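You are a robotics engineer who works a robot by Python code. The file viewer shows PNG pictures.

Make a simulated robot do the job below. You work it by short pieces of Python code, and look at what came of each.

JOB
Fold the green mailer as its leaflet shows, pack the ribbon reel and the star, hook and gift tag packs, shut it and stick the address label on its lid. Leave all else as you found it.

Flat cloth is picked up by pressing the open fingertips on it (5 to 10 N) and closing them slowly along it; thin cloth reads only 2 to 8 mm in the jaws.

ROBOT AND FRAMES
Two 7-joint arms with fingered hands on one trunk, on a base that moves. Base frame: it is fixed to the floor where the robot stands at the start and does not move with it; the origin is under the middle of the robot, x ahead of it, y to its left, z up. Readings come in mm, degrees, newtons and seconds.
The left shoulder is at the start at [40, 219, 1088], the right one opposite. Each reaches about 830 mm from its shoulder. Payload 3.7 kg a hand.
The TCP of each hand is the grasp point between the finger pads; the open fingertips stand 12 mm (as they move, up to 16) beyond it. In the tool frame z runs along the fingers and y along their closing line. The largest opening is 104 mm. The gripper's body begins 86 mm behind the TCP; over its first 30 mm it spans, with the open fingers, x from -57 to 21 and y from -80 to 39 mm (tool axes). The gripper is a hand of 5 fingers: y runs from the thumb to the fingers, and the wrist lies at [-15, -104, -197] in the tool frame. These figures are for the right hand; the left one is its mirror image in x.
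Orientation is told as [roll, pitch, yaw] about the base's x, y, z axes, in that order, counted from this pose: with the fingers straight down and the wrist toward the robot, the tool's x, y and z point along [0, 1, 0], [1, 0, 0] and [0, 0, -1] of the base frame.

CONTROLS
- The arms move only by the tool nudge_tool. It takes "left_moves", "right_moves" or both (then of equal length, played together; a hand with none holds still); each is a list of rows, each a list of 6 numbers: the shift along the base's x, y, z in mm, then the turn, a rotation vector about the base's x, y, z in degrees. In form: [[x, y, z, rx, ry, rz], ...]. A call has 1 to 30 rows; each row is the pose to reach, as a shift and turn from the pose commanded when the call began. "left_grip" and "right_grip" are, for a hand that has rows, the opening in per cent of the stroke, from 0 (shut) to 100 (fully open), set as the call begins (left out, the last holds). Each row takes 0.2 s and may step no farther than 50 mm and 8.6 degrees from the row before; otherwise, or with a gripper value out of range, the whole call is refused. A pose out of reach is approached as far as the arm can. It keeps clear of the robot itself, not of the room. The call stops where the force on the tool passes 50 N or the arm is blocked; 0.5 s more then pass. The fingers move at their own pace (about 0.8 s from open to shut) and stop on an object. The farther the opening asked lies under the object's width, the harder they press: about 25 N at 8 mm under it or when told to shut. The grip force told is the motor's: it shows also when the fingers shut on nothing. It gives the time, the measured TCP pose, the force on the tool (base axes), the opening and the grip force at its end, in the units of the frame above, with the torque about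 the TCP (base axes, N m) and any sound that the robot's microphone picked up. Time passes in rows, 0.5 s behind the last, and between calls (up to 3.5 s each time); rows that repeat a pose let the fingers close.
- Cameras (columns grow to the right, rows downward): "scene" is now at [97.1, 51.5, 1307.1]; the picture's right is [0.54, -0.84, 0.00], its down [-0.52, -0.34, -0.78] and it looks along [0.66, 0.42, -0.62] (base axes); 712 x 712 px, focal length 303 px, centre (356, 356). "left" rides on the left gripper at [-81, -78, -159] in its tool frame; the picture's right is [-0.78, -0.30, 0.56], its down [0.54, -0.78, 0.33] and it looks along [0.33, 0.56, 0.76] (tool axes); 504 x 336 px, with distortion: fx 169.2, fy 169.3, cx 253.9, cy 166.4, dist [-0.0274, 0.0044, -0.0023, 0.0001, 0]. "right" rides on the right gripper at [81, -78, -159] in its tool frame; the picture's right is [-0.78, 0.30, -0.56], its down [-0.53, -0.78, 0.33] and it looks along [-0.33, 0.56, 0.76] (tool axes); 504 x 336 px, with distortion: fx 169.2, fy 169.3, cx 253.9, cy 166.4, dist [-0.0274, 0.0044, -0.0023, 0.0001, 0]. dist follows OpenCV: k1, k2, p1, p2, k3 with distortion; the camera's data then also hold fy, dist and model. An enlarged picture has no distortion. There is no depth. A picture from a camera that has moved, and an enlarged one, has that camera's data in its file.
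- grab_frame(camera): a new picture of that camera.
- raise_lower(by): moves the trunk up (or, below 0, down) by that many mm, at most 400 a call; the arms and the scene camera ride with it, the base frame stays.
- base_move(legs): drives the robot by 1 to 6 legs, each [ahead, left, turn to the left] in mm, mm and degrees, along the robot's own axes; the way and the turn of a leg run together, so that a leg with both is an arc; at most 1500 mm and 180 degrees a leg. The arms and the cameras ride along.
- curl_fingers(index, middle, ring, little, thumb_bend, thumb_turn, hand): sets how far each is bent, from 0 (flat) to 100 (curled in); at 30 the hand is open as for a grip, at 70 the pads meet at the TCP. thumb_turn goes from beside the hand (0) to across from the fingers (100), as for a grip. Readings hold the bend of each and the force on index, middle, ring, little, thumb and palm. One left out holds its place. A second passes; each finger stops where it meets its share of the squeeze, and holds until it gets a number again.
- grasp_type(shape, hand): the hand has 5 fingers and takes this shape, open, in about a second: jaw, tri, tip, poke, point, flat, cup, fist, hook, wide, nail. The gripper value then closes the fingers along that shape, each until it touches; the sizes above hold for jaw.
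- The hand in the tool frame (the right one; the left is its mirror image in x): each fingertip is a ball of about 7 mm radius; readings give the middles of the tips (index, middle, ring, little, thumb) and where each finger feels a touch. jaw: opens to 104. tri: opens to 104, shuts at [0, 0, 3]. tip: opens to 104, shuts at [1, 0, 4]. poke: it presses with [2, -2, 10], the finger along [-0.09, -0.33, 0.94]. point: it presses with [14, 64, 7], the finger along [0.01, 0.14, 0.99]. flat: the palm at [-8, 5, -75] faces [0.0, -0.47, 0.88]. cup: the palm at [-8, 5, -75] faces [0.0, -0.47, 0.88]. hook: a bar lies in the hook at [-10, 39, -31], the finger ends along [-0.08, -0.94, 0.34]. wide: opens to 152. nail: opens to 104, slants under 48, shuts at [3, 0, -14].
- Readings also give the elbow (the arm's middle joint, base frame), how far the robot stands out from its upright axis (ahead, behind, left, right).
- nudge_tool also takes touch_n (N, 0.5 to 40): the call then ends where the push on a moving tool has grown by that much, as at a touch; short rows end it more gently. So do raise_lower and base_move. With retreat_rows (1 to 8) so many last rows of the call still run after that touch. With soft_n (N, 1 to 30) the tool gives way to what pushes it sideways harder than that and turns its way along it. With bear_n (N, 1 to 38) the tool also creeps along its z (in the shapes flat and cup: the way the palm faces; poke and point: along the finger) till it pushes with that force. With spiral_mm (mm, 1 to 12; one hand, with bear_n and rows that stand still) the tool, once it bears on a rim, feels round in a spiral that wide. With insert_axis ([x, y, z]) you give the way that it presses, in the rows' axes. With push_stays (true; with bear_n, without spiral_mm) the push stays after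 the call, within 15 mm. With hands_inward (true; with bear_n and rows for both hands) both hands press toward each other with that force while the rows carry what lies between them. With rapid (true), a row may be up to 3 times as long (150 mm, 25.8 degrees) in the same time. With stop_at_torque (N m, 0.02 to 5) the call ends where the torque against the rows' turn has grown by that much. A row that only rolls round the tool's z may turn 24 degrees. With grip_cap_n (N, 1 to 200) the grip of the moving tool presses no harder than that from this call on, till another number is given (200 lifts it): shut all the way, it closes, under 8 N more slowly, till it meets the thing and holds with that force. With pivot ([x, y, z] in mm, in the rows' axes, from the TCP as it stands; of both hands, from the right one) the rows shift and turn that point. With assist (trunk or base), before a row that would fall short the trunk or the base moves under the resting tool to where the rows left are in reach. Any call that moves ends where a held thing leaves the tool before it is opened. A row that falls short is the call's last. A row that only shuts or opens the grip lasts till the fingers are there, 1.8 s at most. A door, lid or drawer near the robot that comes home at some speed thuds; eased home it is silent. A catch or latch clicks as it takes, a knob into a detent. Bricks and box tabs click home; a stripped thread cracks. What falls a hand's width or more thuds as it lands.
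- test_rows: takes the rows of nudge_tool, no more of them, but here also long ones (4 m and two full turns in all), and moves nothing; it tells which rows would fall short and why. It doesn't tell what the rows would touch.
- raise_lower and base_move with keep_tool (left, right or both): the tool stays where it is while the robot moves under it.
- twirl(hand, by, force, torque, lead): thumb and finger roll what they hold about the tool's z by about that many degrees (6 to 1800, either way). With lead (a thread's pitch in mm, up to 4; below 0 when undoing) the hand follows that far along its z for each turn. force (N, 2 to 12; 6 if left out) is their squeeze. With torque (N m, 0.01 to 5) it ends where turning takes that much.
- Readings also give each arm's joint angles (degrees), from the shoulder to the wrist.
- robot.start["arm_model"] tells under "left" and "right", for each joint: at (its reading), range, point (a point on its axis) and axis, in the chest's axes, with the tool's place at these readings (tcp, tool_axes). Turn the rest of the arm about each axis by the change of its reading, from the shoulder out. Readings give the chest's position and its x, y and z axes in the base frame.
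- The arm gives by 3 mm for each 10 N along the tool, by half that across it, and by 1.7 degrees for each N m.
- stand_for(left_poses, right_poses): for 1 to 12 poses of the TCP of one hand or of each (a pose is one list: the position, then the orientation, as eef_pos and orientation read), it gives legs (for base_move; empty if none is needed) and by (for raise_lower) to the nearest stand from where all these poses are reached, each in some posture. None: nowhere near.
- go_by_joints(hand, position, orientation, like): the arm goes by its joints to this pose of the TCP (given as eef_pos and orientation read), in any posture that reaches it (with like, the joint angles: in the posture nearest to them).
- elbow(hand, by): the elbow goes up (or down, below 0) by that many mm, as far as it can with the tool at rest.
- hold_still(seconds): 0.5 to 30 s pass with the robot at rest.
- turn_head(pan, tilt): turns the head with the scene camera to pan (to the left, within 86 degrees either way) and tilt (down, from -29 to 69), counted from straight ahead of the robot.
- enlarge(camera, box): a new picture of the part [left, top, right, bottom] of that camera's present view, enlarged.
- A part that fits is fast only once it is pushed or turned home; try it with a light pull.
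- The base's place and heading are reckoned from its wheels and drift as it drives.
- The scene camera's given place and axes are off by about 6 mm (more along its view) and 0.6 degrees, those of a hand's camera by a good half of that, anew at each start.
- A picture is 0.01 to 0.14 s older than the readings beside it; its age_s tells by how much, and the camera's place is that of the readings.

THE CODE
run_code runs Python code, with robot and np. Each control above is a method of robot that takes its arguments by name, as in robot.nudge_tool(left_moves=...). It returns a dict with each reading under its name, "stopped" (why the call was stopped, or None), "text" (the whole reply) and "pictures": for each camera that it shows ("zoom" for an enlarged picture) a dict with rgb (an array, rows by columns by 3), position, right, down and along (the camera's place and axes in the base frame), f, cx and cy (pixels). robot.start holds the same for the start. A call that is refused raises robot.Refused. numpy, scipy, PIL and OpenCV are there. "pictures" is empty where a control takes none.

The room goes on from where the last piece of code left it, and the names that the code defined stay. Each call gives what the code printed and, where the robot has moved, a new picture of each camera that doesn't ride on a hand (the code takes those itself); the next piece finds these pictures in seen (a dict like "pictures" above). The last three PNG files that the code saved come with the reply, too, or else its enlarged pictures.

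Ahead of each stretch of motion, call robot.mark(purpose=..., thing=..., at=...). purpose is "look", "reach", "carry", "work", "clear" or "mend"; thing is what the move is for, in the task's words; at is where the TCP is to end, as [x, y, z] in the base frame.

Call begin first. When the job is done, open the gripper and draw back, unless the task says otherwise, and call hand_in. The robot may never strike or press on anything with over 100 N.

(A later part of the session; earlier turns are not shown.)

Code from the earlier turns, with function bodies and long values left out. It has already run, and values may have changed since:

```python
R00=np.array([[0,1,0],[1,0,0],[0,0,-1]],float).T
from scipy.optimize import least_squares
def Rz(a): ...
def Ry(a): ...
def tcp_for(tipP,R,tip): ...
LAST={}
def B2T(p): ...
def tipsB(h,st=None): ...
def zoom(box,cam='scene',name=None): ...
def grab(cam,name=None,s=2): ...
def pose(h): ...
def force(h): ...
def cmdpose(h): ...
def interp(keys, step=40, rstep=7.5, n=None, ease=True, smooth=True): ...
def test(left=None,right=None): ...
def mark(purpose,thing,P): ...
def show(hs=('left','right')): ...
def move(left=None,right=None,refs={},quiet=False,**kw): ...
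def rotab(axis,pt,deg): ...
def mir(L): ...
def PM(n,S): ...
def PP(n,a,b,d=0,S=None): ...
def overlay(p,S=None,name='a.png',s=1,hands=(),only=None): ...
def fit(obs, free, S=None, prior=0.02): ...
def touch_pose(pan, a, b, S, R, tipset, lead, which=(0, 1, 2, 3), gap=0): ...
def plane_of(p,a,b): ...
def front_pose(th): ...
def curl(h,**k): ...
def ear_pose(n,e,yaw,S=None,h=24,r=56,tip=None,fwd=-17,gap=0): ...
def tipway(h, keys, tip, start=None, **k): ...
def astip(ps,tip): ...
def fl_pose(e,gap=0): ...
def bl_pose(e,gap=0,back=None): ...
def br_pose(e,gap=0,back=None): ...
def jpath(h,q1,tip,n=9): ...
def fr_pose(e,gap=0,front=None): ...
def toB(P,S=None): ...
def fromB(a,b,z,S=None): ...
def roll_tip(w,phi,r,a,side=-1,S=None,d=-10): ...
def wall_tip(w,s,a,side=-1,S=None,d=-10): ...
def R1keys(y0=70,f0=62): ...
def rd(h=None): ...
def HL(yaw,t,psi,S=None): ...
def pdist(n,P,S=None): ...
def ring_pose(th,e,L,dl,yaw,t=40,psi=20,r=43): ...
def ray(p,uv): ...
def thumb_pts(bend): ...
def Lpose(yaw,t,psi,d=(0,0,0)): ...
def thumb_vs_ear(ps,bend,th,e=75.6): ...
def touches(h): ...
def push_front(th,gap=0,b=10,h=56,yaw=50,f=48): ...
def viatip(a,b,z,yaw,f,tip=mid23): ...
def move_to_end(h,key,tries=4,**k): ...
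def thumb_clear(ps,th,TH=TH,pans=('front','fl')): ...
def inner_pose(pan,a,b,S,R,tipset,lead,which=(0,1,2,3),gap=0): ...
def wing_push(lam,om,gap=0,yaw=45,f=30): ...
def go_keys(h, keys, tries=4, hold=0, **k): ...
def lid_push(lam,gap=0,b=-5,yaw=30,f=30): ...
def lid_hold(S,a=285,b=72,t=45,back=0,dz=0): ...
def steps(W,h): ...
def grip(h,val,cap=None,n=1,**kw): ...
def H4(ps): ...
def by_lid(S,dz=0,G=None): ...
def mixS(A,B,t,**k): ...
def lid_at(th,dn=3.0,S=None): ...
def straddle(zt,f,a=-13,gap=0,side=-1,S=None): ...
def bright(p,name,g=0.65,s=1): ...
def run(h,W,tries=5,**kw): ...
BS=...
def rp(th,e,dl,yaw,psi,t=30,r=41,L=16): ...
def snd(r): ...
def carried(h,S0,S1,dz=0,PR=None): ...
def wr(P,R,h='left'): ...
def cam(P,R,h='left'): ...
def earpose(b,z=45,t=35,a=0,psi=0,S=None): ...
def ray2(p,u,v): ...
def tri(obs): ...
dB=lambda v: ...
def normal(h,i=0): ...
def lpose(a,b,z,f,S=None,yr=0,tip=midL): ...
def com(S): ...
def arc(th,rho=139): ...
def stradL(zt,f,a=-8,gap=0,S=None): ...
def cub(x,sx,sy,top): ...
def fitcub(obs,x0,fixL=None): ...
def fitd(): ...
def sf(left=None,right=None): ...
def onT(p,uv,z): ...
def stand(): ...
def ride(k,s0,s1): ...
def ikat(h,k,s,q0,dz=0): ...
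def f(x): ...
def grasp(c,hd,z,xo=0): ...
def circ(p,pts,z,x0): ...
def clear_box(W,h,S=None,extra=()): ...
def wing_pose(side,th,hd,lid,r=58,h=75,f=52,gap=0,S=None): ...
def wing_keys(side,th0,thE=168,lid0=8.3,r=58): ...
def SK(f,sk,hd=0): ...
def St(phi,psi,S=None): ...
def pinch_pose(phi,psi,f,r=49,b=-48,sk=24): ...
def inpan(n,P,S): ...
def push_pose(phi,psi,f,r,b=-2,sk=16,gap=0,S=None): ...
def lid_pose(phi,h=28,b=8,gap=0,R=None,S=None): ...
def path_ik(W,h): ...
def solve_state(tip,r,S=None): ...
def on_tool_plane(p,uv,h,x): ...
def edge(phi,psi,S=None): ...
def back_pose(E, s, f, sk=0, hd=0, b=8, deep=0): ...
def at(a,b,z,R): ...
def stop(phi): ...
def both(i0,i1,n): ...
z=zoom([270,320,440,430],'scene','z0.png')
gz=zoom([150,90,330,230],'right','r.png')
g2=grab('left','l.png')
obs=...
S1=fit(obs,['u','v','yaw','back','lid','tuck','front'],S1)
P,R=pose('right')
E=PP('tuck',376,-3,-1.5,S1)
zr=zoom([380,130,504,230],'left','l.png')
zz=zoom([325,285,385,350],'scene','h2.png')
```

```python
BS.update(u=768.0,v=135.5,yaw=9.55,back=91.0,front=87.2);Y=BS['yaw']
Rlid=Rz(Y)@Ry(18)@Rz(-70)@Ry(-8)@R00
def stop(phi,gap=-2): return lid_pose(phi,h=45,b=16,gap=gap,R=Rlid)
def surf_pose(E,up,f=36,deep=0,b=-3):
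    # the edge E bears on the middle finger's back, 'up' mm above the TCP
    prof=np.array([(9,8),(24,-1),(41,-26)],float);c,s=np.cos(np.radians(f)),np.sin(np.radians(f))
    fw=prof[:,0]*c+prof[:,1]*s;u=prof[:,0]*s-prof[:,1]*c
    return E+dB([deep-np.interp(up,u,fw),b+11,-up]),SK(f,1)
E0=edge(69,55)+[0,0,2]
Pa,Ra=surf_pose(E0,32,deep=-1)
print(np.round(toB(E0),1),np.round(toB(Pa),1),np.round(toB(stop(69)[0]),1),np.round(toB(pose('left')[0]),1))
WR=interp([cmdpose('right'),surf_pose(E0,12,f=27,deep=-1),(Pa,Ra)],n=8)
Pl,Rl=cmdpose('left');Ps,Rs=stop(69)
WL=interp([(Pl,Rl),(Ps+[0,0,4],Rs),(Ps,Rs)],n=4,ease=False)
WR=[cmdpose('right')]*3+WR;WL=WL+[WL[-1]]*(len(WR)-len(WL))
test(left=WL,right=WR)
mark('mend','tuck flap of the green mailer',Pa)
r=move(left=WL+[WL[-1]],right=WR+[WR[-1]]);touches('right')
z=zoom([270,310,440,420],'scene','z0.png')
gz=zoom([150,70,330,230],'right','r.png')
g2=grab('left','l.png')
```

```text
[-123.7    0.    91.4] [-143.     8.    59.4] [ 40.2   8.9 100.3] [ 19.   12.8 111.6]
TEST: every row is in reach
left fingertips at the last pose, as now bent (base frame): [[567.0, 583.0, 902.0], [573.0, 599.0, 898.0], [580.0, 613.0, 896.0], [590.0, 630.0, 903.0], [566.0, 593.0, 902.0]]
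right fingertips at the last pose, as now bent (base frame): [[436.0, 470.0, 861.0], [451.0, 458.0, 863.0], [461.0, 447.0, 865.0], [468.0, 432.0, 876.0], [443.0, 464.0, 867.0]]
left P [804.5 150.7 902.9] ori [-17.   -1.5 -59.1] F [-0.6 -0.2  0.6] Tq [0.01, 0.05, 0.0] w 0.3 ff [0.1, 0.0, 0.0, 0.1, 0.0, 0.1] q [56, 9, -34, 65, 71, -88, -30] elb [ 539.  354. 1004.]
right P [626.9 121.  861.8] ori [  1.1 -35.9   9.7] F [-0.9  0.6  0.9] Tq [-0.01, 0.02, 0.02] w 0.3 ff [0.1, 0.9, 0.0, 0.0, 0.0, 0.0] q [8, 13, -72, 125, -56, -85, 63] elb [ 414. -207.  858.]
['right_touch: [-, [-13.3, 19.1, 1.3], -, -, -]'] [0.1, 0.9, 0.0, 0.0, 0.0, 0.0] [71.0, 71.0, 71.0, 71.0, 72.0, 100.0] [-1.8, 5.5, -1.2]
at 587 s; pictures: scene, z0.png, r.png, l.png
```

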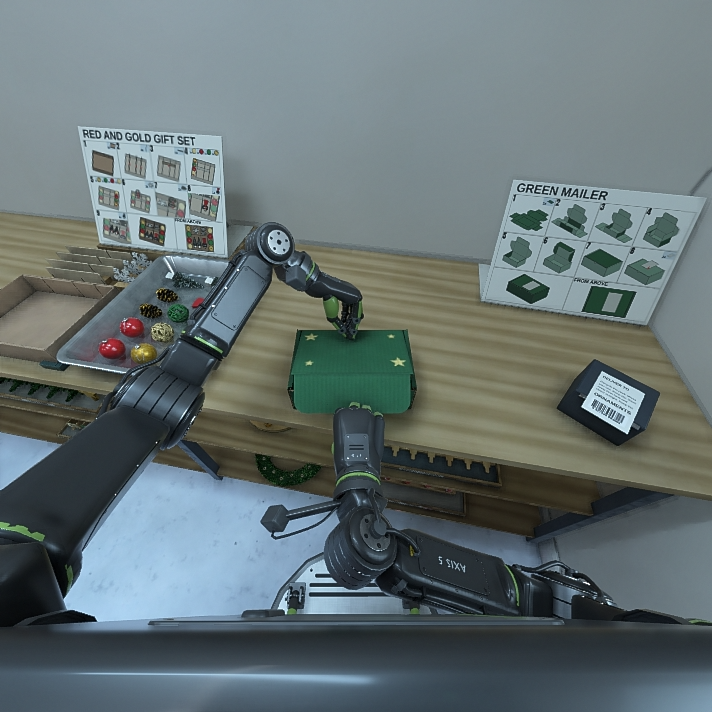

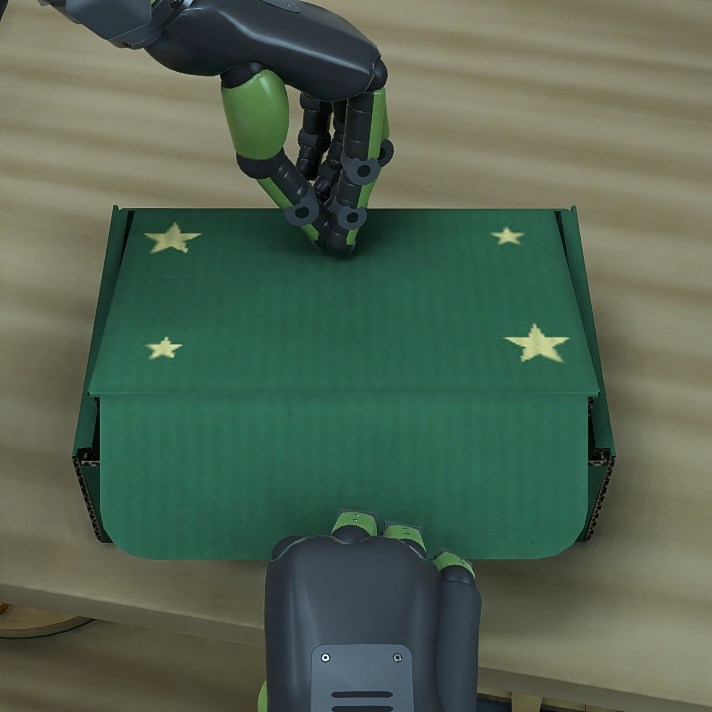

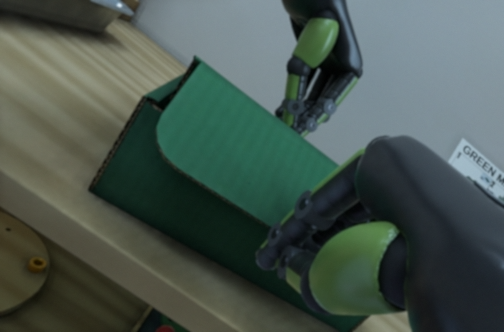

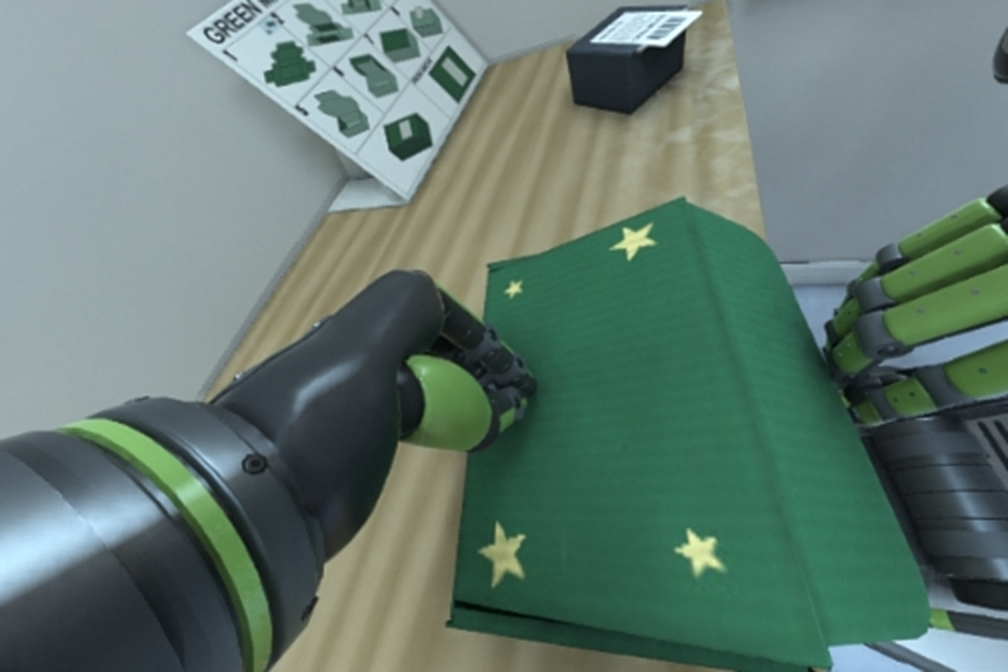

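```python
obs=[(z,'lid',305,109.5,(89,394),-3),(z,'lid',305,-109.5,(600,394),-3),(z,'tuck',376,60,(198,559),-3),(z,'front',-154,117.5,(78,463),-1.5),(z,'front',-154,-117.5,(610,463),-1.5),
     (z,'back',154,117.5,(116,207),-1.5),(z,'back',154,-117.5,(574,207),-1.5),
     (g2,'lid',305,-109.5,(684/2,197/2),-3),(g2,'lid',305,109.5,(830/2,670/2),-3),(g2,'back',154,-117.5,(487/2,265/2),-3),(g2,'back',154,117.5,(448/2,624/2),-3),(g2,'tuck',371,99,(922/2,625/2),-3),
     (gz,'lid',305,109.5,(196,56),-3),(gz,'tuck',371,99,(159,145),-1.5),(gz,'front',-154,117.5,(143,97),-1.5),(gz,'base',-77.5,120.5,(89,190),-3)]
S1=St(77,55)
S1=fit(obs,['u','v','yaw','back','lid','tuck','front'],S1);print(S1['back']+S1['lid']-90)
P,R=pose('right');E=PP('tuck',376,-3,-1.5,S1);print(np.round(toB(E),1),np.round(R.T@(E-P),1),np.round(toB(P),1),np.round(toB(P+R@[-13.3,19.1,1.3]),1))
print([inpan('lid',B2T(t),S1) for t in tipsB('left')])
Ec=P+R@np.array([-13.3,19.1,1.3])
f=lambda x:(toB(edge(x[0],x[1]))-toB(Ec))[[0,2]]
print(least_squares(f,[75,55]).x)
```

```text
{'u': 769.7, 'v': 135.9, 'yaw': 9.5, 'back': 92.3, 'lid': 73.5, 'tuck': 54.8, 'front': 85.7} res [-0.  -3.6 -3.9 -2.   5.5 -1.2  3.2 -0.3 -6.1  1.1  6.5  3.4 -7.1  5.3 -0.5  0.1 -1.9  3.2  0.1  1.5 -1.6 -2.6  3.5 -0.3 -0.6  1.6 -5.8  2.6  3.9
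  7.6  0.2  2.8]
75.73647883354181
[-124.    -2.8   66. ] [-12.1  18.5   4. ] [-141.6    9.1   58.5] [-125.1   -4.1   68.4]
[array([200.6,   3.3, -13.2]), array([185. ,  10.1, -12.4]), array([169.6,  14. , -14.6]), array([155.2,  19.7, -25.8]), array([195. ,  10.4, -14.1])]
[75.4 53.6]
at 587 s; pictures: none, as the robot has not moved
```

```python
EC=np.array([-13.3,19.1,1.3])
def edge_pose(phi,psi,f,deep=0,dz=0):
    R=SK(f,1);return tcp_for(edge(phi,psi)+dB([deep,-4,dz]),R,EC),R
def sched(tab,n):
    tab=np.array(tab,float);k=np.arange(len(tab));return [[np.interp(t,k,tab[:,j]) for j in range(tab.shape[1])] for t in np.linspace(0,k[-1],n+1)[1:]]
# phi, psi, f, deep, phi of the left stop
T=sched([(75.4,53.6,36,0,69),(68,55,46,0,69)],5)+sched([(68,55,46,0,69),(64,63,47,1,65.5),(60,74,48,2,61.5)],7)
WR=[edge_pose(*t[:4]) for t in T];WL=[stop(t[4]) for t in T]
print(steps(WR,'right'),steps(WL,'left'))
mark('work','tuck flap of the green mailer',WR[-1][0])
r=move(left=WL[:6]+[WL[5]],right=WR[:6]+[WR[5]]);touches('right')
if np.linalg.norm(force('left'))>2:
    r=move(left=WL[6:]+[WL[-1]],right=WR[6:]+[WR[-1]]);touches('right')
z=zoom([270,310,440,420],'scene','z0.png')
gz=zoom([150,70,330,230],'right','r.png')
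g2=grab('left','l.png')
```

```text
(np.float64(4.5), np.float64(2.1)) (np.float64(1.8), np.float64(0.2))
left P [807.4 152.2 907.9] ori [-16.9  -1.6 -59. ] F [1.3 1.1 3.1] Tq [-0.03, 0.03, 0.03] w 0.3 ff [0.1, 0.0, 0.1, 0.0, 0.0, 0.0] q [56, 9, -34, 64, 71, -88, -30] elb [ 539.  356. 1006.]
right P [633.2 122.9 886.3] ori [  0.8 -46.3   9.7] F [-2.5 -1.5 -0.5] Tq [0.0, -0.03, -0.07] w 0.3 ff [0.0, 0.1, 0.0, 0.0, 0.1, 0.0] q [9, 14, -75, 123, -66, -82, 68] elb [ 415. -211.  857.]
[] [0.0, 0.1, 0.0, 0.0, 0.1, 0.0] [71.0, 71.0, 71.0, 71.0, 72.0, 100.0] [-1.8, 5.5, -1.2]
left P [809.8 151.3 909. ] ori [-17.   -1.8 -58.9] F [1.7 2.1 6.6] Tq [-0.04, 0.04, 0.04] w 0.3 ff [0.1, 0.0, 0.1, 0.0, 0.1, 0.0] q [57, 9, -34, 64, 71, -88, -31] elb [ 539.  355. 1006.]
right P [647.  125.  889.1] ori [  1.3 -48.2   9.3] F [-3.6 -1.1 -0.3] Tq [-0.01, 0.02, -0.05] w 0.3 ff [0.0, 0.0, 0.1, 0.0, 0.1, 0.1] q [10, 14, -73, 122, -66, -80, 69] elb [ 422. -212.  860.]
[] [0.0, 0.0, 0.1, 0.0, 0.1, 0.1] [71.0, 71.0, 71.0, 71.0, 72.0, 100.0] [-1.1, 3.6, -1.4]
at 590 s; pictures: scene, z0.png, r.png, l.png
```

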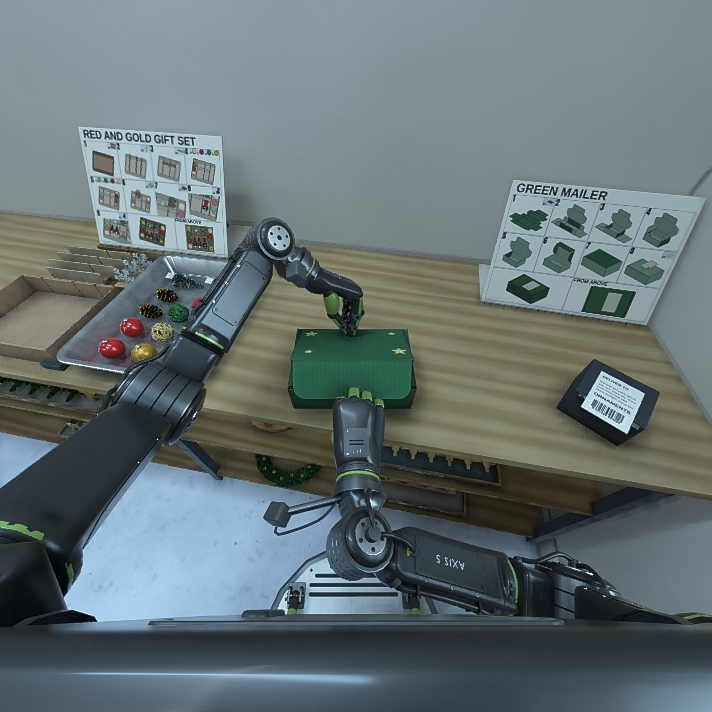

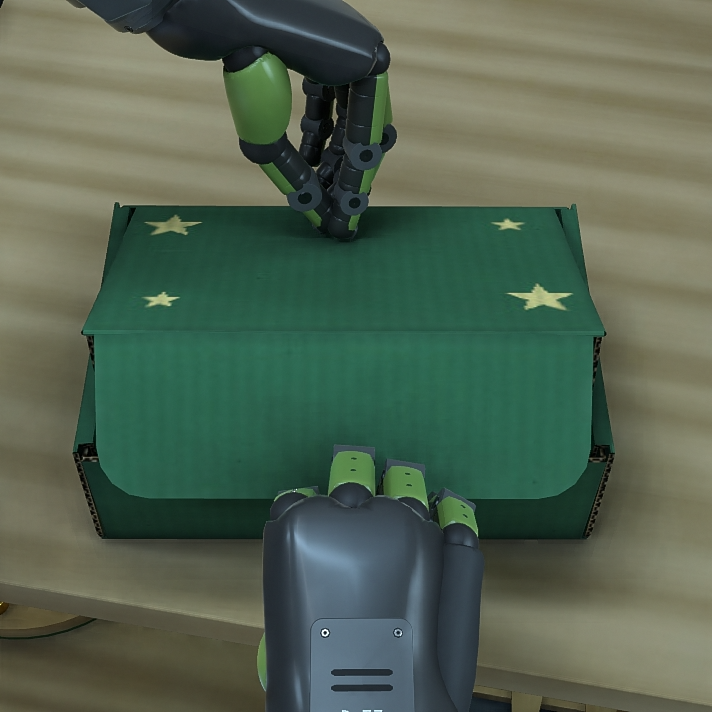

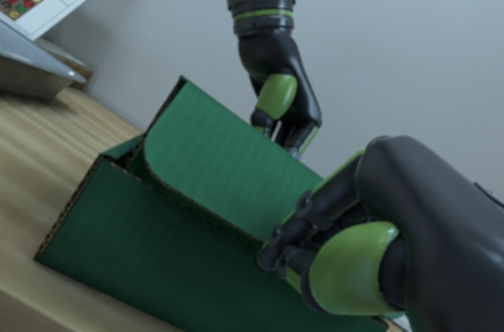

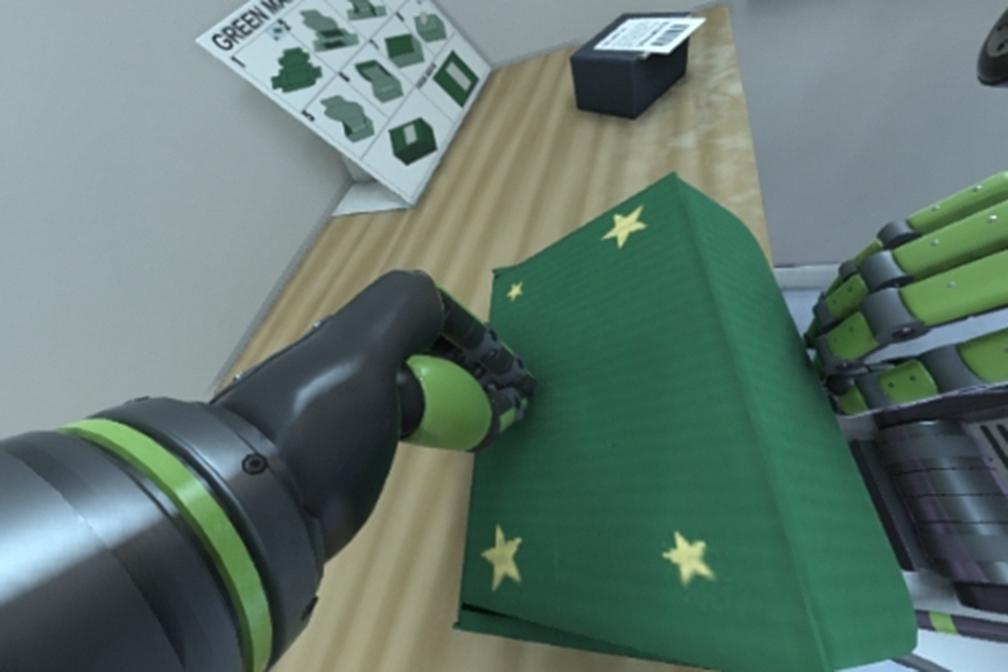

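```python
obs=[(z,'lid',305,109.5,(82,332),-3),(z,'lid',305,-109.5,(605,333),-3),(z,'tuck',376,60,(197,498),-3),(z,'front',-154,117.5,(79,458),-1.5),(z,'front',-154,-117.5,(609,459),-1.5),
     (z,'back',154,117.5,(118,204),-1.5),(z,'back',154,-117.5,(574,205),-1.5),(z,'base',-77.5,120.5,(101,538),-3),(z,'base',-77.5,-120.5,(588,539),-3),
     (g2,'lid',305,-109.5,(674/2,172/2),-3),(g2,'back',154,-117.5,(494/2,271/2),-3),(g2,'back',154,117.5,(455/2,626/2),-3),(g2,'tuck',371,99,(915/2,645/2),-3),
     (gz,'lid',305,109.5,(182,75),-3),(gz,'tuck',371,99,(145,160),-1.5),(gz,'front',-154,117.5,(102,156),-1.5),(gz,'base',-77.5,120.5,(34,259),-3)]
S1=St(61,72)
S1=fit(obs,['u','v','yaw','back','lid','tuck','front'],S1);print(S1['back']+S1['lid']-90)
P,R=pose('right');E=PP('tuck',376,-3,-1.5,S1);print(np.round(toB(E),1),np.round(R.T@(E-P),1),np.round(toB(P),1),np.round(toB(P+R@EC),1))
print([inpan('lid',B2T(t),S1) for t in tipsB('left')]);print([np.round(R.T@(B2T(t)-P),1) for t in tipsB('right')])
print(np.round(toB(PP('front',-154,0,0,S1)),1))
zr=zoom([370,130,494,230],'left','l.png')
```

```text
{'u': 769.3, 'v': 136.3, 'yaw': 9.3, 'back': 90.4, 'lid': 64.6, 'tuck': 70.9, 'front': 87.2} res [-0.3 -2.8 -4.8 -0.4  3.   0.3  1.4 -0.1 -7.6  2.1  4.9  2.8 -8.1  4.9 -0.3 -0.3 -5.5  1.4 -0.8  1.1 -0.8  1.6 -1.9 -2.7  1.9 -3.3  2.4  2.5  0.1
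  2.   5.9  4.6  3.   2.8]
65.04922606203468
[-107.9   -1.9   87.6] [-11.8  10.2   8.4] [-121.1    9.7   85.8] [-107.2   -3.6   99. ]
[array([202.8,   3.1, -11.5]), array([186.2,   9.6, -13.3]), array([171.5,  13.5, -18.3]), array([159.4,  19.4, -31.9]), array([196.3,   9.8, -13.1])]
[array([6.1, 0.5, 2.9]), array([-10.8,   3.3,   2.4]), array([-27.7,   3.8,   0.2]), array([-43.4,   5.9, -11.7]), array([-1.1,  3.6, -1.4])]
[-78.3   0.9  75. ]
at 590 s; pictures: l.png
```

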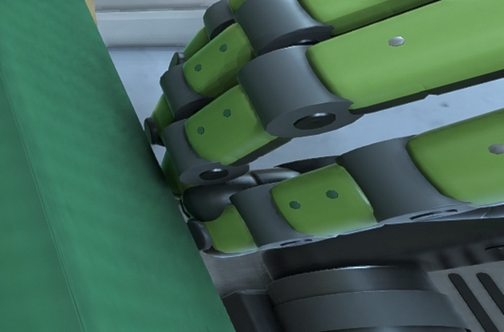

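```python
Pr0,Rr0=cmdpose('right');Pl0,Rl0=cmdpose('left')
ph0,ps0=64.0,71.0
def Rinc(phi,psi,dz=0): return (Pr0+edge(phi,psi)-edge(ph0,ps0)+[0,0,dz],Rr0)
def Linc(phi): return (Pl0+stop(phi)[0]-stop(ph0)[0],Rl0)
T1=sched([(64,71,64),(59,85,58.3),(57,92,56.3)],9)
T2=sched([(57,92,56.3),(55,99,54.3),(53.5,109,53.0)],7)
mark('work','tuck flap of the green mailer',Rinc(53.5,109)[0])
WR=[Rinc(*t[:2]) for t in T1];WL=[Linc(t[2]) for t in T1]
r=move(left=WL,right=WR);touches('right')
ok=np.linalg.norm(force('left'))>2.5 and force('right')[2]<1.5
if ok:
    WR=[Rinc(*t[:2]) for t in T2];WL=[Linc(t[2]) for t in T2]
    r=move(left=WL+[WL[-1]],right=WR+[WR[-1]]);touches('right')
print(ok,np.round(toB(pose('right')[0]),1))
z=zoom([270,310,440,420],'scene','z0.png')
gz=zoom([120,70,330,250],'right','r.png')
g2=grab('left','l.png')
```

```text
left P [814.4 151.2 913.9] ori [-17.   -1.8 -59.1] F [1.  1.  5.8] Tq [-0.06, 0.02, 0.03] w 0.3 ff [0.1, 0.1, 0.1, 0.1, 0.0, 0.0] q [58, 8, -34, 62, 71, -88, -31] elb [ 543.  353. 1010.]
right P [670.5 128.9 895.2] ori [  1.3 -48.2   9.2] F [-3.3 -1.1 -0.3] Tq [0.03, 0.0, -0.04] w 0.3 ff [0.0, 0.0, 0.1, 0.0, 0.1, 0.0] q [13, 14, -71, 121, -62, -80, 69] elb [ 441. -204.  868.]
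[] [0.0, 0.0, 0.1, 0.0, 0.1, 0.0] [71.0, 71.0, 71.0, 71.0, 72.0, 100.0] [-1.1, 3.6, -1.4]
left P [815.2 153.2 917.8] ori [-17.  -2. -59.] F [ 3.8 -1.   6.7] Tq [-0.09, 0.05, 0.06] w 0.3 ff [0.1, 0.1, 0.1, 0.1, 0.0, 0.0] q [58, 8, -33, 62, 71, -88, -31] elb [ 546.  353. 1013.]
right P [688.  130.9 895.7] ori [  1.4 -48.2   9.3] F [-4.7  0.9 -3.3] Tq [-0.02, 0.01, -0.04] w 0.3 ff [0.0, 0.2, 0.1, 0.0, 0.1, 0.0] q [15, 14, -69, 119, -60, -78, 69] elb [ 448. -202.  868.]
[] [0.0, 0.2, 0.1, 0.0, 0.1, 0.0] [71.0, 71.0, 71.0, 71.0, 72.0, 100.0] [-1.1, 3.6, -1.4]
True [-79.7   8.7  92.4]
at 594 s; pictures: scene, z0.png, r.png, l.png
```

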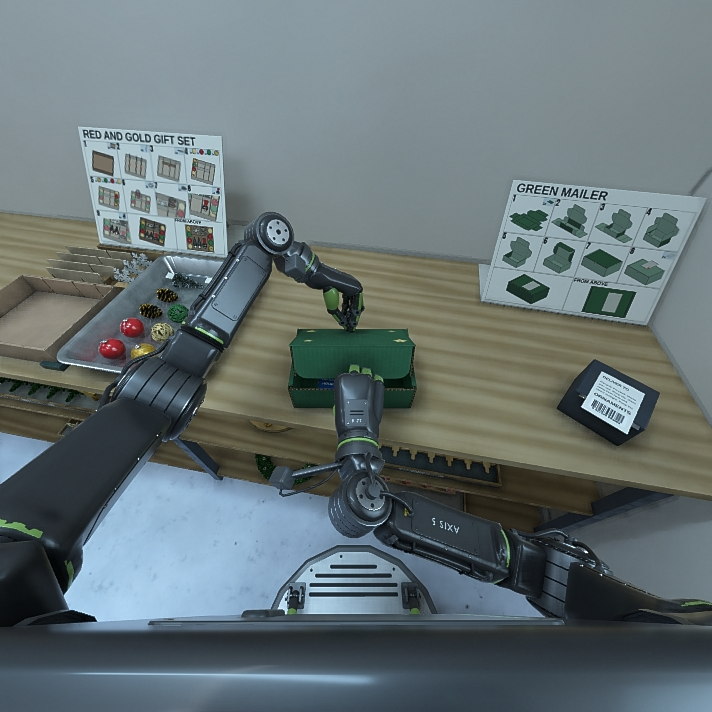

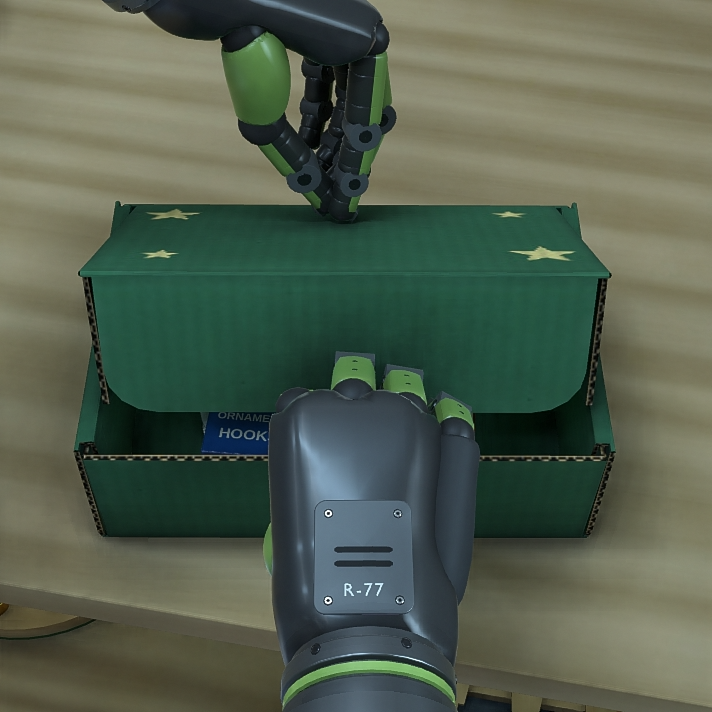

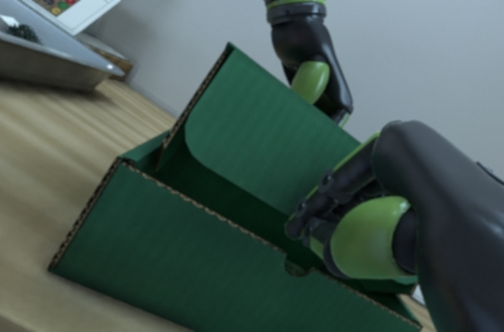

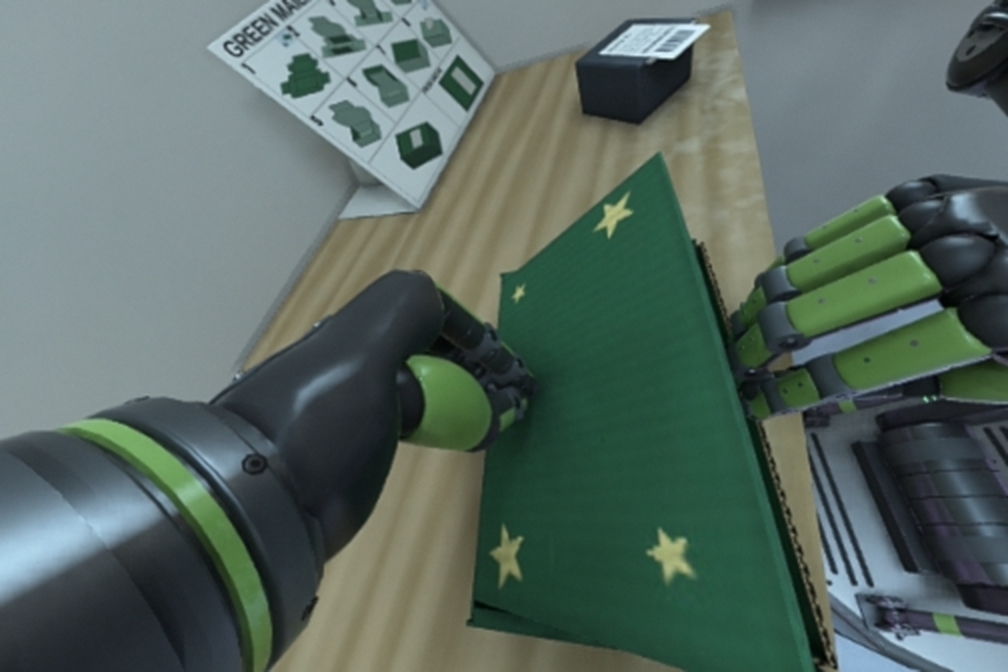

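```python
obs=[(z,'lid',305,109.5,(79,272),-3),(z,'lid',305,-109.5,(611,274),-3),(z,'tuck',376,60,(205,411),-3),(z,'front',-154,117.5,(79,457),-1.5),(z,'front',-154,-117.5,(609,459),-1.5),
     (z,'back',154,117.5,(119,203),-1.5),(z,'back',154,-117.5,(575,204),-1.5),(z,'base',-77.5,120.5,(102,536),-3),(z,'base',-77.5,-120.5,(588,538),-3),
     (g2,'lid',305,-109.5,(660/2,152/2),-3),(g2,'back',154,-117.5,(501/2,274/2),-3),(g2,'back',154,117.5,(469/2,623/2),-3),(g2,'front',-154,-117.5,(699/2,241/2),-1.5),
     (gz,'lid',305,109.5,(229,42),-3),(gz,'tuck',371,99,(189,151),-1.5),(gz,'front',-154,117.5,(121,160),-1.5),(gz,'base',-77.5,120.5,(49,270),-3),(gz,'front',-154,0,(299,261),-1.5)]
S1=St(54,107)
S1=fit(obs,['u','v','yaw','back','lid','tuck','front'],S1);print(S1['back']+S1['lid']-90)
P,R=pose('right');E=PP('tuck',376,-3,-3,S1);print('edge',np.round(toB(E),1),np.round(R.T@(E-P),1),np.round(toB(P),1))
print([inpan('lid',B2T(t),S1) for t in tipsB('left')]);print([np.round(toB(B2T(t)),1) for t in tipsB('right')])
print(np.round(toB(PP('front',-154,0,0,S1)),1),np.round(toB(PP('lid',305,0,-3,S1)),1))
overlay(gz,S1,'a.png',s=2,only=('lid','tuck','front'))
```

```text
{'u': 770.8, 'v': 135.8, 'yaw': 9.4, 'back': 90.1, 'lid': 55.6, 'tuck': 108.9, 'front': 86.9} res [ 1.3  0.5 -4.6  1.1  4.6  0.1  3.8  0.7 -5.5  0.8  5.3  2.4 -8.1  3.7  1.   0.6 -3.7  0.3 -1.9  1.4 -0.7  1.9 -2.1 -4.3  1.1  1.2  1.8  1.5 -4.4
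 -6.8  4.2  3.   1.7  1.3  3.1 -0.4]
55.742108250567526
edge [-64.9  -3.   91.9] [-12.    9.5  11.1] [-79.7   8.7  92.4]
[array([204.4,   3.9, -12.7]), array([189.4,  11.1, -17.4]), array([175.7,  15. , -24.8]), array([165.9,  20.8, -40.2]), array([199.4,  11.4, -15.6])]
[array([-77.3,  14.9,  90.9]), array([-75.6,  -2. ,  93.1]), array([-76.6, -19. ,  94.6]), array([-83.9, -34.9, 103.9]), array([-78.3,   7.6,  96. ])]
[-77.3  -0.   75. ] [-43.8  -0.1 161.2]
at 594 s; pictures: a.png
```

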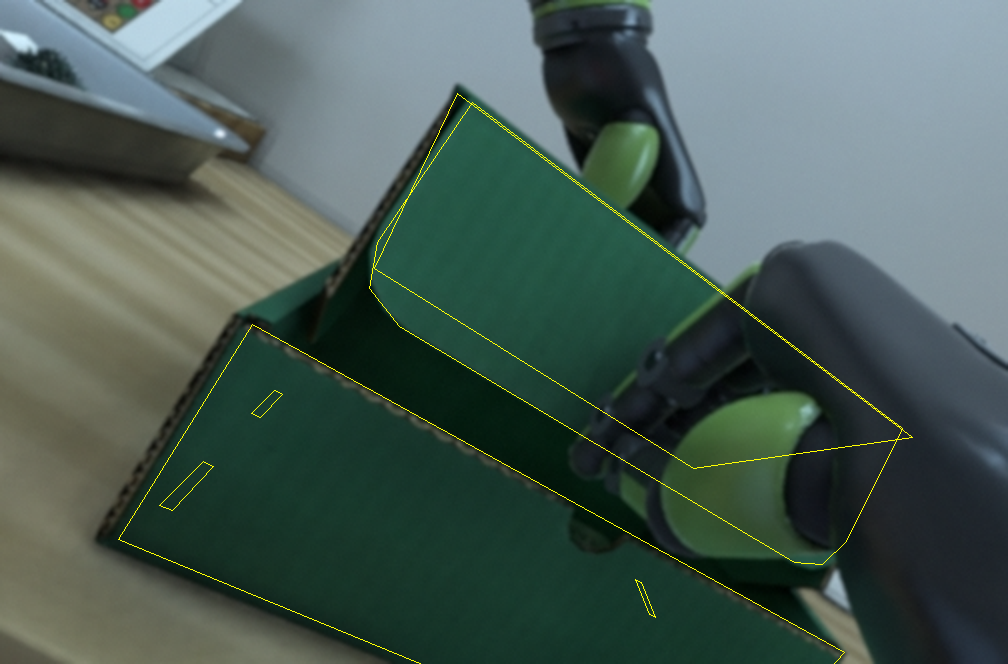

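```python
Pr1,Rr1=cmdpose('right');Pl1,Rl1=cmdpose('left')
def Linc(phi): return (Pl1+stop(phi)[0]-stop(53.5)[0],Rl1)
Pg=Pr1+dB([-3.5,0,-4.5]);Rg=SK(37,1)
WR=interp([(Pr1,Rr1),(Pg,Rg)],n=4,ease=False);WR+=[WR[-1]]*7
WL=[Linc(p) for p in np.r_[np.linspace(53.5,57,5)[1:],np.linspace(57,70,7)[1:],70]]
print(np.round(toB(Pg),1),np.round(toB(WL[-1][0]),1))
mark('work','lid of the green mailer',WL[-1][0])
r=move(left=WL,right=WR,touch_n=14);touches('right')
z=zoom([270,310,440,420],'scene','z0.png')
gz=zoom([120,70,330,250],'right','r.png')
g2=grab('left','l.png')
```

```text
[-82.4   8.5  88.3] [ 40.9   9.7 102. ]
left P [809.9 150.7 908.4] ori [-16.7  -2.1 -58.8] F [8.4 2.6 8.9] Tq [-0.09, 0.01, 0.09] w 0.3 ff [21.1, 0.0, 0.1, 0.0, 0.1, 0.0] q [56, 9, -33, 65, 71, -87, -30] elb [ 540.  355. 1006.]
right P [687.2 131.3 891.4] ori [  0.7 -36.9   9.7] F [-4.9 -0.8 -2. ] Tq [-0.01, -0.04, -0.04] w 0.3 ff [0.0, 5.0, 0.0, 0.0, 0.0, 0.0] q [16, 11, -65, 122, -46, -84, 59] elb [ 452. -188.  868.]
['right_touch: [-, [-11.5, 23.8, -0.6], -, -, -]'] [0.0, 5.0, 0.0, 0.0, 0.0, 0.0] [71.0, 71.0, 71.0, 71.0, 72.0, 100.0] [-1.1, 3.6, -1.4]
at 597 s; pictures: scene, z0.png, r.png, l.png
```

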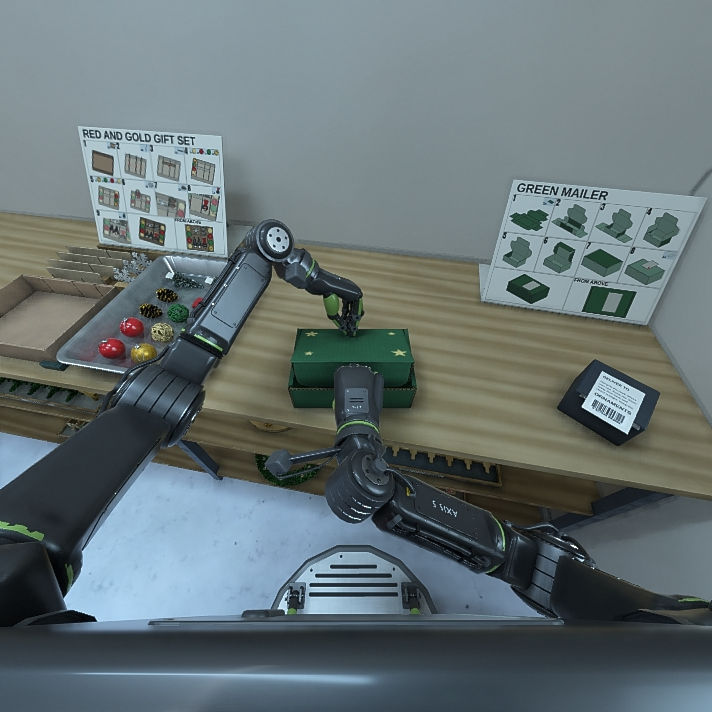

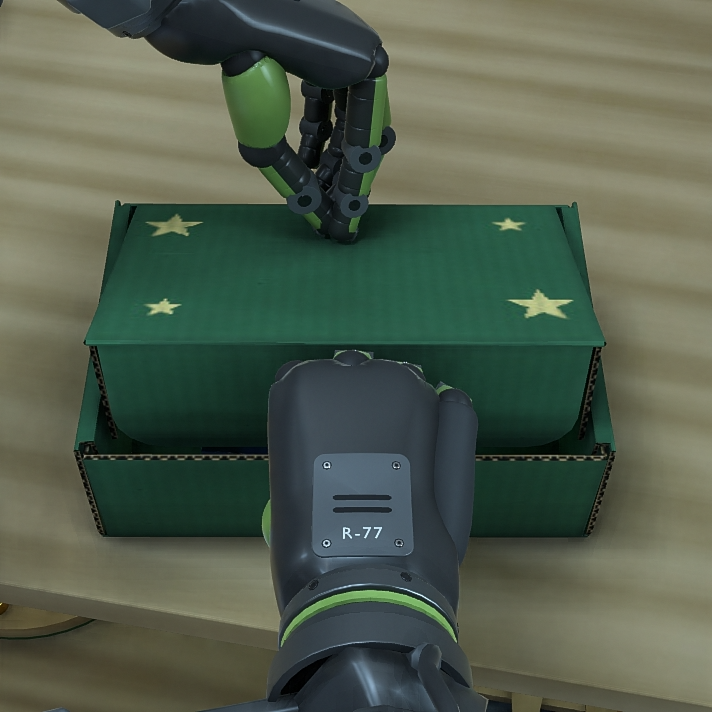

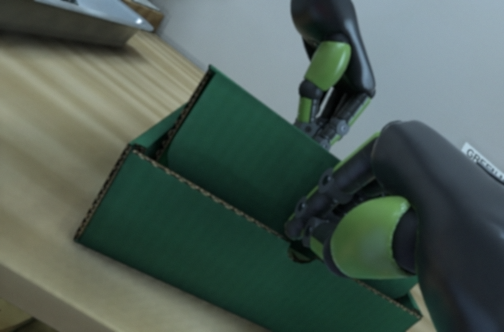

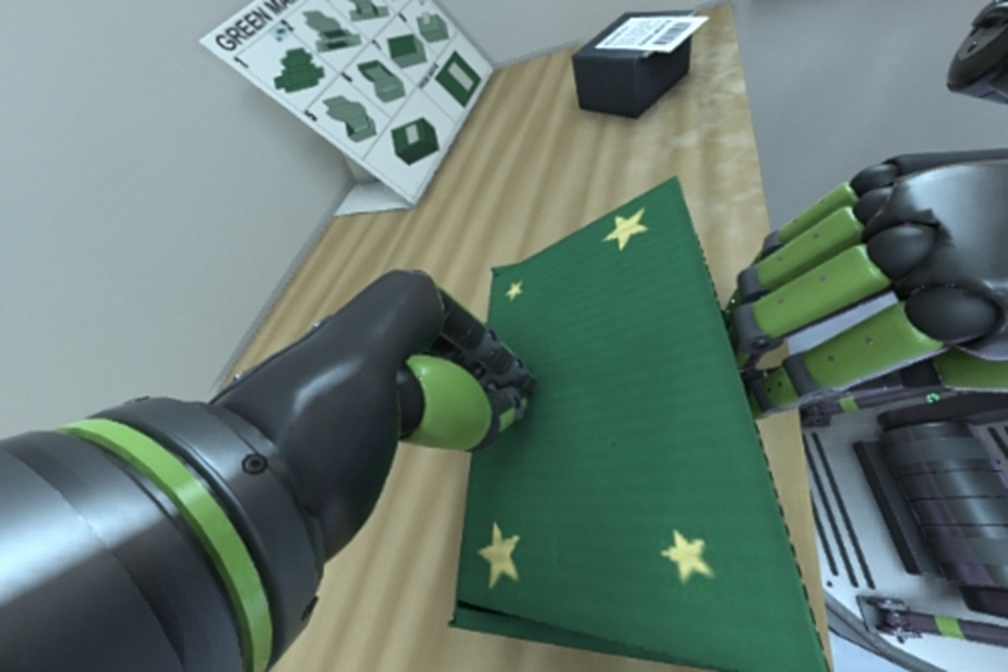

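```python
obs=[(z,'lid',305,109.5,(84,342),-3),(z,'lid',305,-109.5,(606,344),-3),(z,'tuck',376,60,(210,447),-3),(z,'front',-154,117.5,(79,457),-1.5),(z,'front',-154,-117.5,(609,459),-1.5),
     (z,'back',154,117.5,(119,202),-1.5),(z,'back',154,-117.5,(575,203),-1.5),(z,'base',-77.5,120.5,(102,536),-3),(z,'base',-77.5,-120.5,(588,538),-3),
     (g2,'lid',305,-109.5,(678/2,177/2),-3),(g2,'back',154,-117.5,(492/2,268/2),-3),(g2,'back',154,117.5,(450/2,625/2),-3),
     (gz,'lid',305,109.5,(211,65),-3),(gz,'front',-154,117.5,(131,147),-1.5),(gz,'base',-77.5,120.5,(75,240),-3),(gz,'front',-154,0,(303,250),-1.5)]
S1=St(66,108)
S1=fit(obs,['u','v','yaw','back','lid','tuck','front'],S1);print(S1['back']+S1['lid']-90)
P,R=pose('right');E=PP('tuck',376,-3,-3,S1);print('edge',np.round(toB(E),1),np.round(toB(P+R@[-11.5,23.8,-0.6]),1))
print([inpan('lid',B2T(t),S1) for t in tipsB('left')])
print(np.round(toB(PP('front',-154,0,0,S1)),1),np.round(toB(PP('lid',305,0,-3,S1)),1))
```

```text
{'u': 770.7, 'v': 136.0, 'yaw': 9.4, 'back': 90.3, 'lid': 67.2, 'tuck': 109.7, 'front': 86.8} res [ 1.  -0.9 -5.3 -0.1  4.6  0.5  3.1  0.8 -5.5  1.2  5.   3.2 -7.9  4.8  0.4  0.5 -3.9  0.6 -2.2  0.4 -0.7  2.  -1.4 -4.2  0.9  0.5  3.5  3.3  0.9
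  0.4  1.1 -1.1]
67.49142226362986
edge [-64.6  -2.8  62. ] [-61.6  -2.2 102.8]
[array([202.4,   2.2, -12. ]), array([187.1,   8.7, -14. ]), array([171.9,  13.4, -18.1]), array([159.3,  19.3, -31.3]), array([196.9,   9.7, -13.8])]
[-77.6   0.2  75. ] [-59.1   0.2 134.2]
at 597 s; pictures: none, as the robot has not moved
```

```python
BS.update(u=770.3,v=136.0,yaw=9.4,back=90.3,front=86.8);Y=BS['yaw']
Pr1,Rr1=cmdpose('right');Pl1,Rl1=cmdpose('left')
def Linc(phi): return (Pl1+stop(phi)[0]-stop(70)[0]+dB([1.5*min(1,(phi-70)/6),0,0]),Rl1)
ph=np.r_[np.linspace(70,77,5)[1:],np.linspace(77,89,9)[1:],89,89]
WL=[Linc(p) for p in ph]
WR=[(Pr1+dB([-x,0,0]),Rr1) for x in (2,5,8,12)]
WR+=interp([WR[-1],at(-108,6,105,SK(34,1)),at(-98,2,128,SK(28,1)),at(-60,0,116,SK(20,1))],n=len(WL)-4)
print(np.round(toB(WL[-1][0]),1),steps(WR,'right'))
r=move(left=WL,right=WR,touch_n=16)
z=zoom([270,310,440,420],'scene','z0.png')
gz=zoom([120,70,330,250],'right','r.png')
g2=grab('left','l.png')
```

```text
[21.4 17.9 91.7] (np.float64(12.1), np.float64(2.2))
left P [788.6 157.9 896.4] ori [-16.5  -1.9 -59.1] F [ 3.  -0.8  6.8] Tq [0.05, -0.18, -0.05] w 0.3 ff [0.0, 0.0, 5.8, 0.0, 0.0, 0.0] q [52, 12, -33, 72, 71, -88, -29] elb [524. 368. 987.]
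right P [712.5 125.3 919.2] ori [  1.2 -20.2   9.4] F [-0.7  0.   0.2] Tq [-0.0, -0.02, -0.03] w 0.3 ff [0.0, 0.0, 0.0, 0.0, 0.0, 0.0] q [23, 2, -50, 123, -24, -97, 42] elb [ 484. -133.  881.]
at 602 s; pictures: scene, z0.png, r.png, l.png
```

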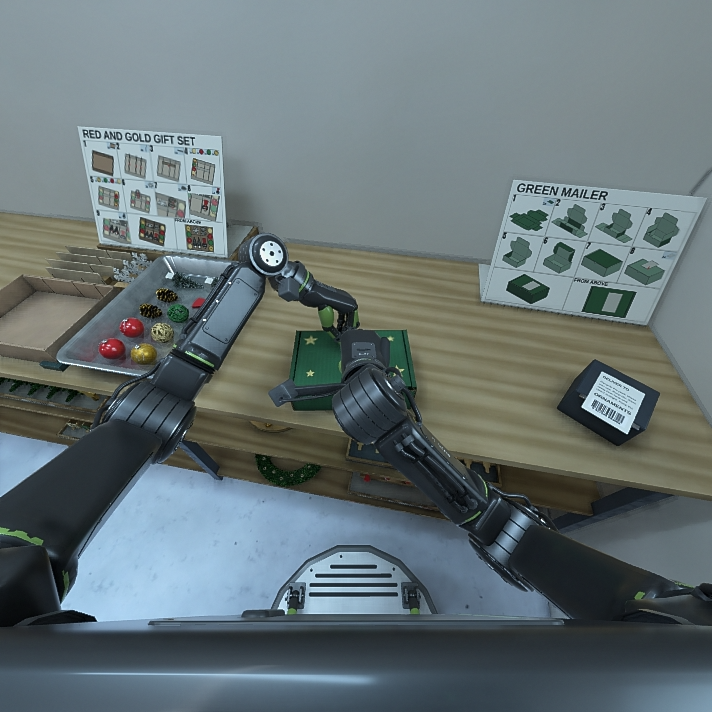

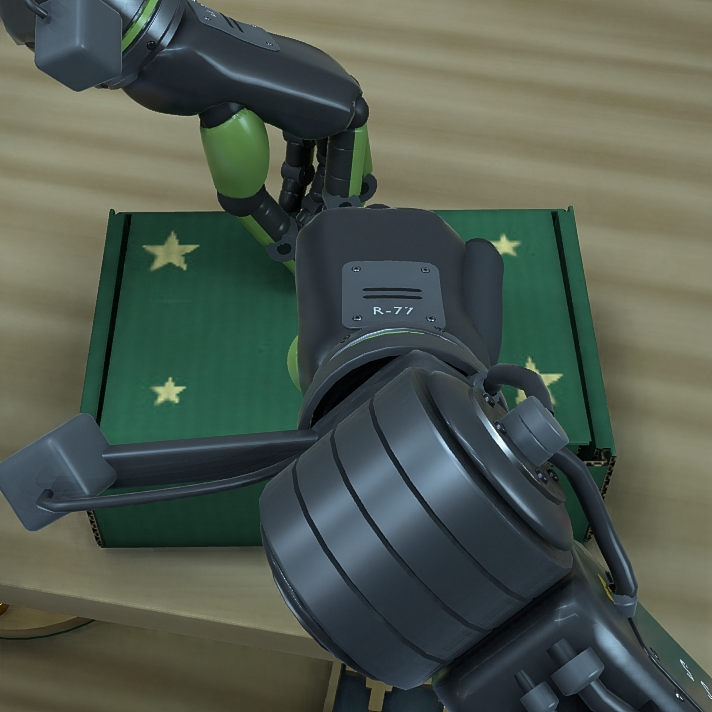

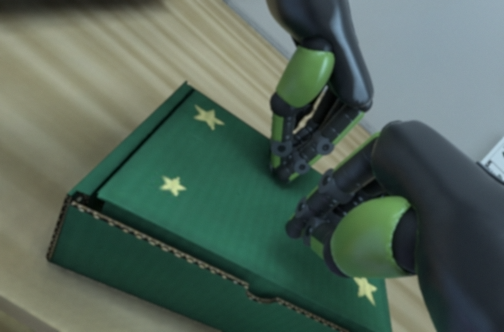

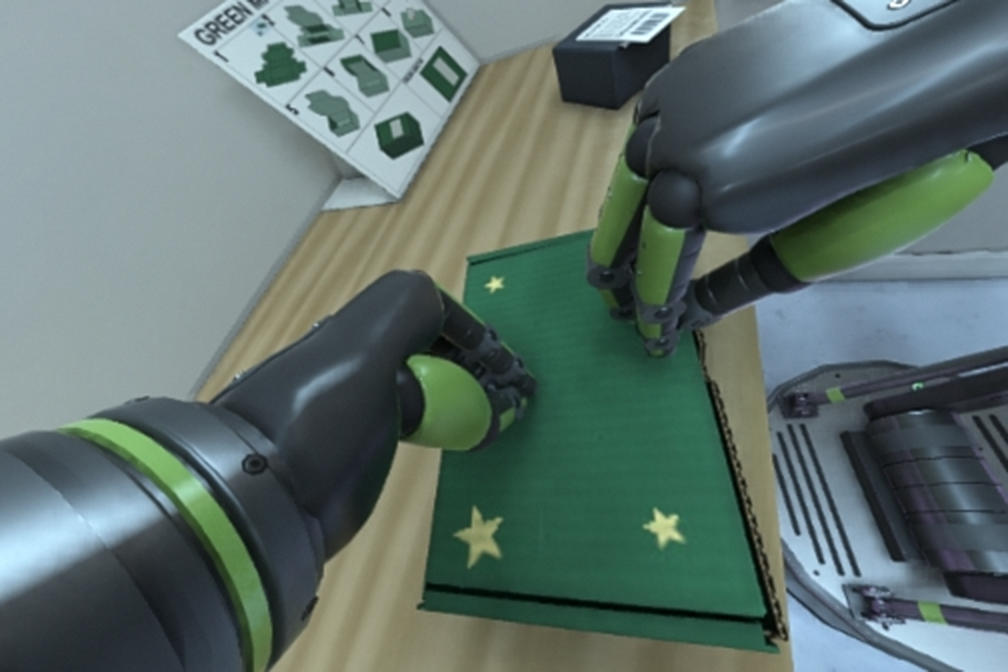

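```python
Pp,Rp=at(-62,-4,88,SK(12,1))
mark('work','lid of the green mailer',Pp)
W=interp([cmdpose('right'),(Pp+[0,0,10],Rp)],n=3,ease=False)
r=move(right=W,quiet=True)
r=move(right=[(Pp+[0,0,z_],Rp) for z_ in (6,2,-2,-5,-8)],touch_n=7)
print(np.round(toB(pose('right')[0]),1))
r=move(right=[cmdpose('right')]*3,bear_n=12);touches('right')
print(np.round(toB(pose('right')[0]),1),[np.round(toB(B2T(t)),1) for t in tipsB('right')]);show(['left']);print([np.round(toB(B2T(t)),1) for t in tipsB('left')])
gz=zoom([120,70,330,250],'right','r.png')
g2=grab('left','l.png')
```

```text
right P [709.4 123.8 886.6] ori [  0.9 -12.1   9.5] F [ 0.1 -1.3  6. ] Tq [-0.07, 0.0, 0.02] w 0.3 ff [0.0, 0.0, 0.0, 0.0, 0.1, 0.1] q [22, 1, -47, 119, -18, -98, 42] elb [ 480. -134.  881.]
[-62.1  -2.1  83.3]
right P [709.9 123.9 886.2] ori [  1.  -12.3   9.5] F [-1.  -2.5 11.9] Tq [-0.07, -0.06, 0.01] w 0.3 ff [0.0, 0.0, 0.0, 0.0, 0.0, 0.1] q [22, 1, -47, 119, -18, -98, 42] elb [ 480. -133.  880.]
[] [0.0, 0.0, 0.0, 0.0, 0.0, 0.1] [71.0, 71.0, 71.0, 71.0, 72.0, 100.0] [-1.1, 3.6, -1.4]
[-61.6  -2.1  82.9] [array([-60.5,   4.1,  80.3]), array([-57. , -12.6,  80.3]), array([-57.6, -29.8,  83. ]), array([-58. , -45.7,  94.8]), array([-58.3,  -3.2,  85. ])]
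left P [785.8 156.9 894.9] ori [-16.8  -1.6 -59.2] F [ 1.2 -0.7  5. ] Tq [0.02, -0.13, -0.03] w 0.3 ff [0.0, 0.1, 3.8, 0.0, 0.0, 0.0] q [52, 12, -33, 71, 71, -88, -29] elb [522. 364. 987.]
[array([14. , 12.2, 89.7]), array([29.1, 19. , 85.3]), array([43.6, 25. , 83.7]), array([61.3, 28.9, 90.9]), array([19.8, 19.6, 89.3])]
at 605 s; pictures: scene, r.png, l.png
```

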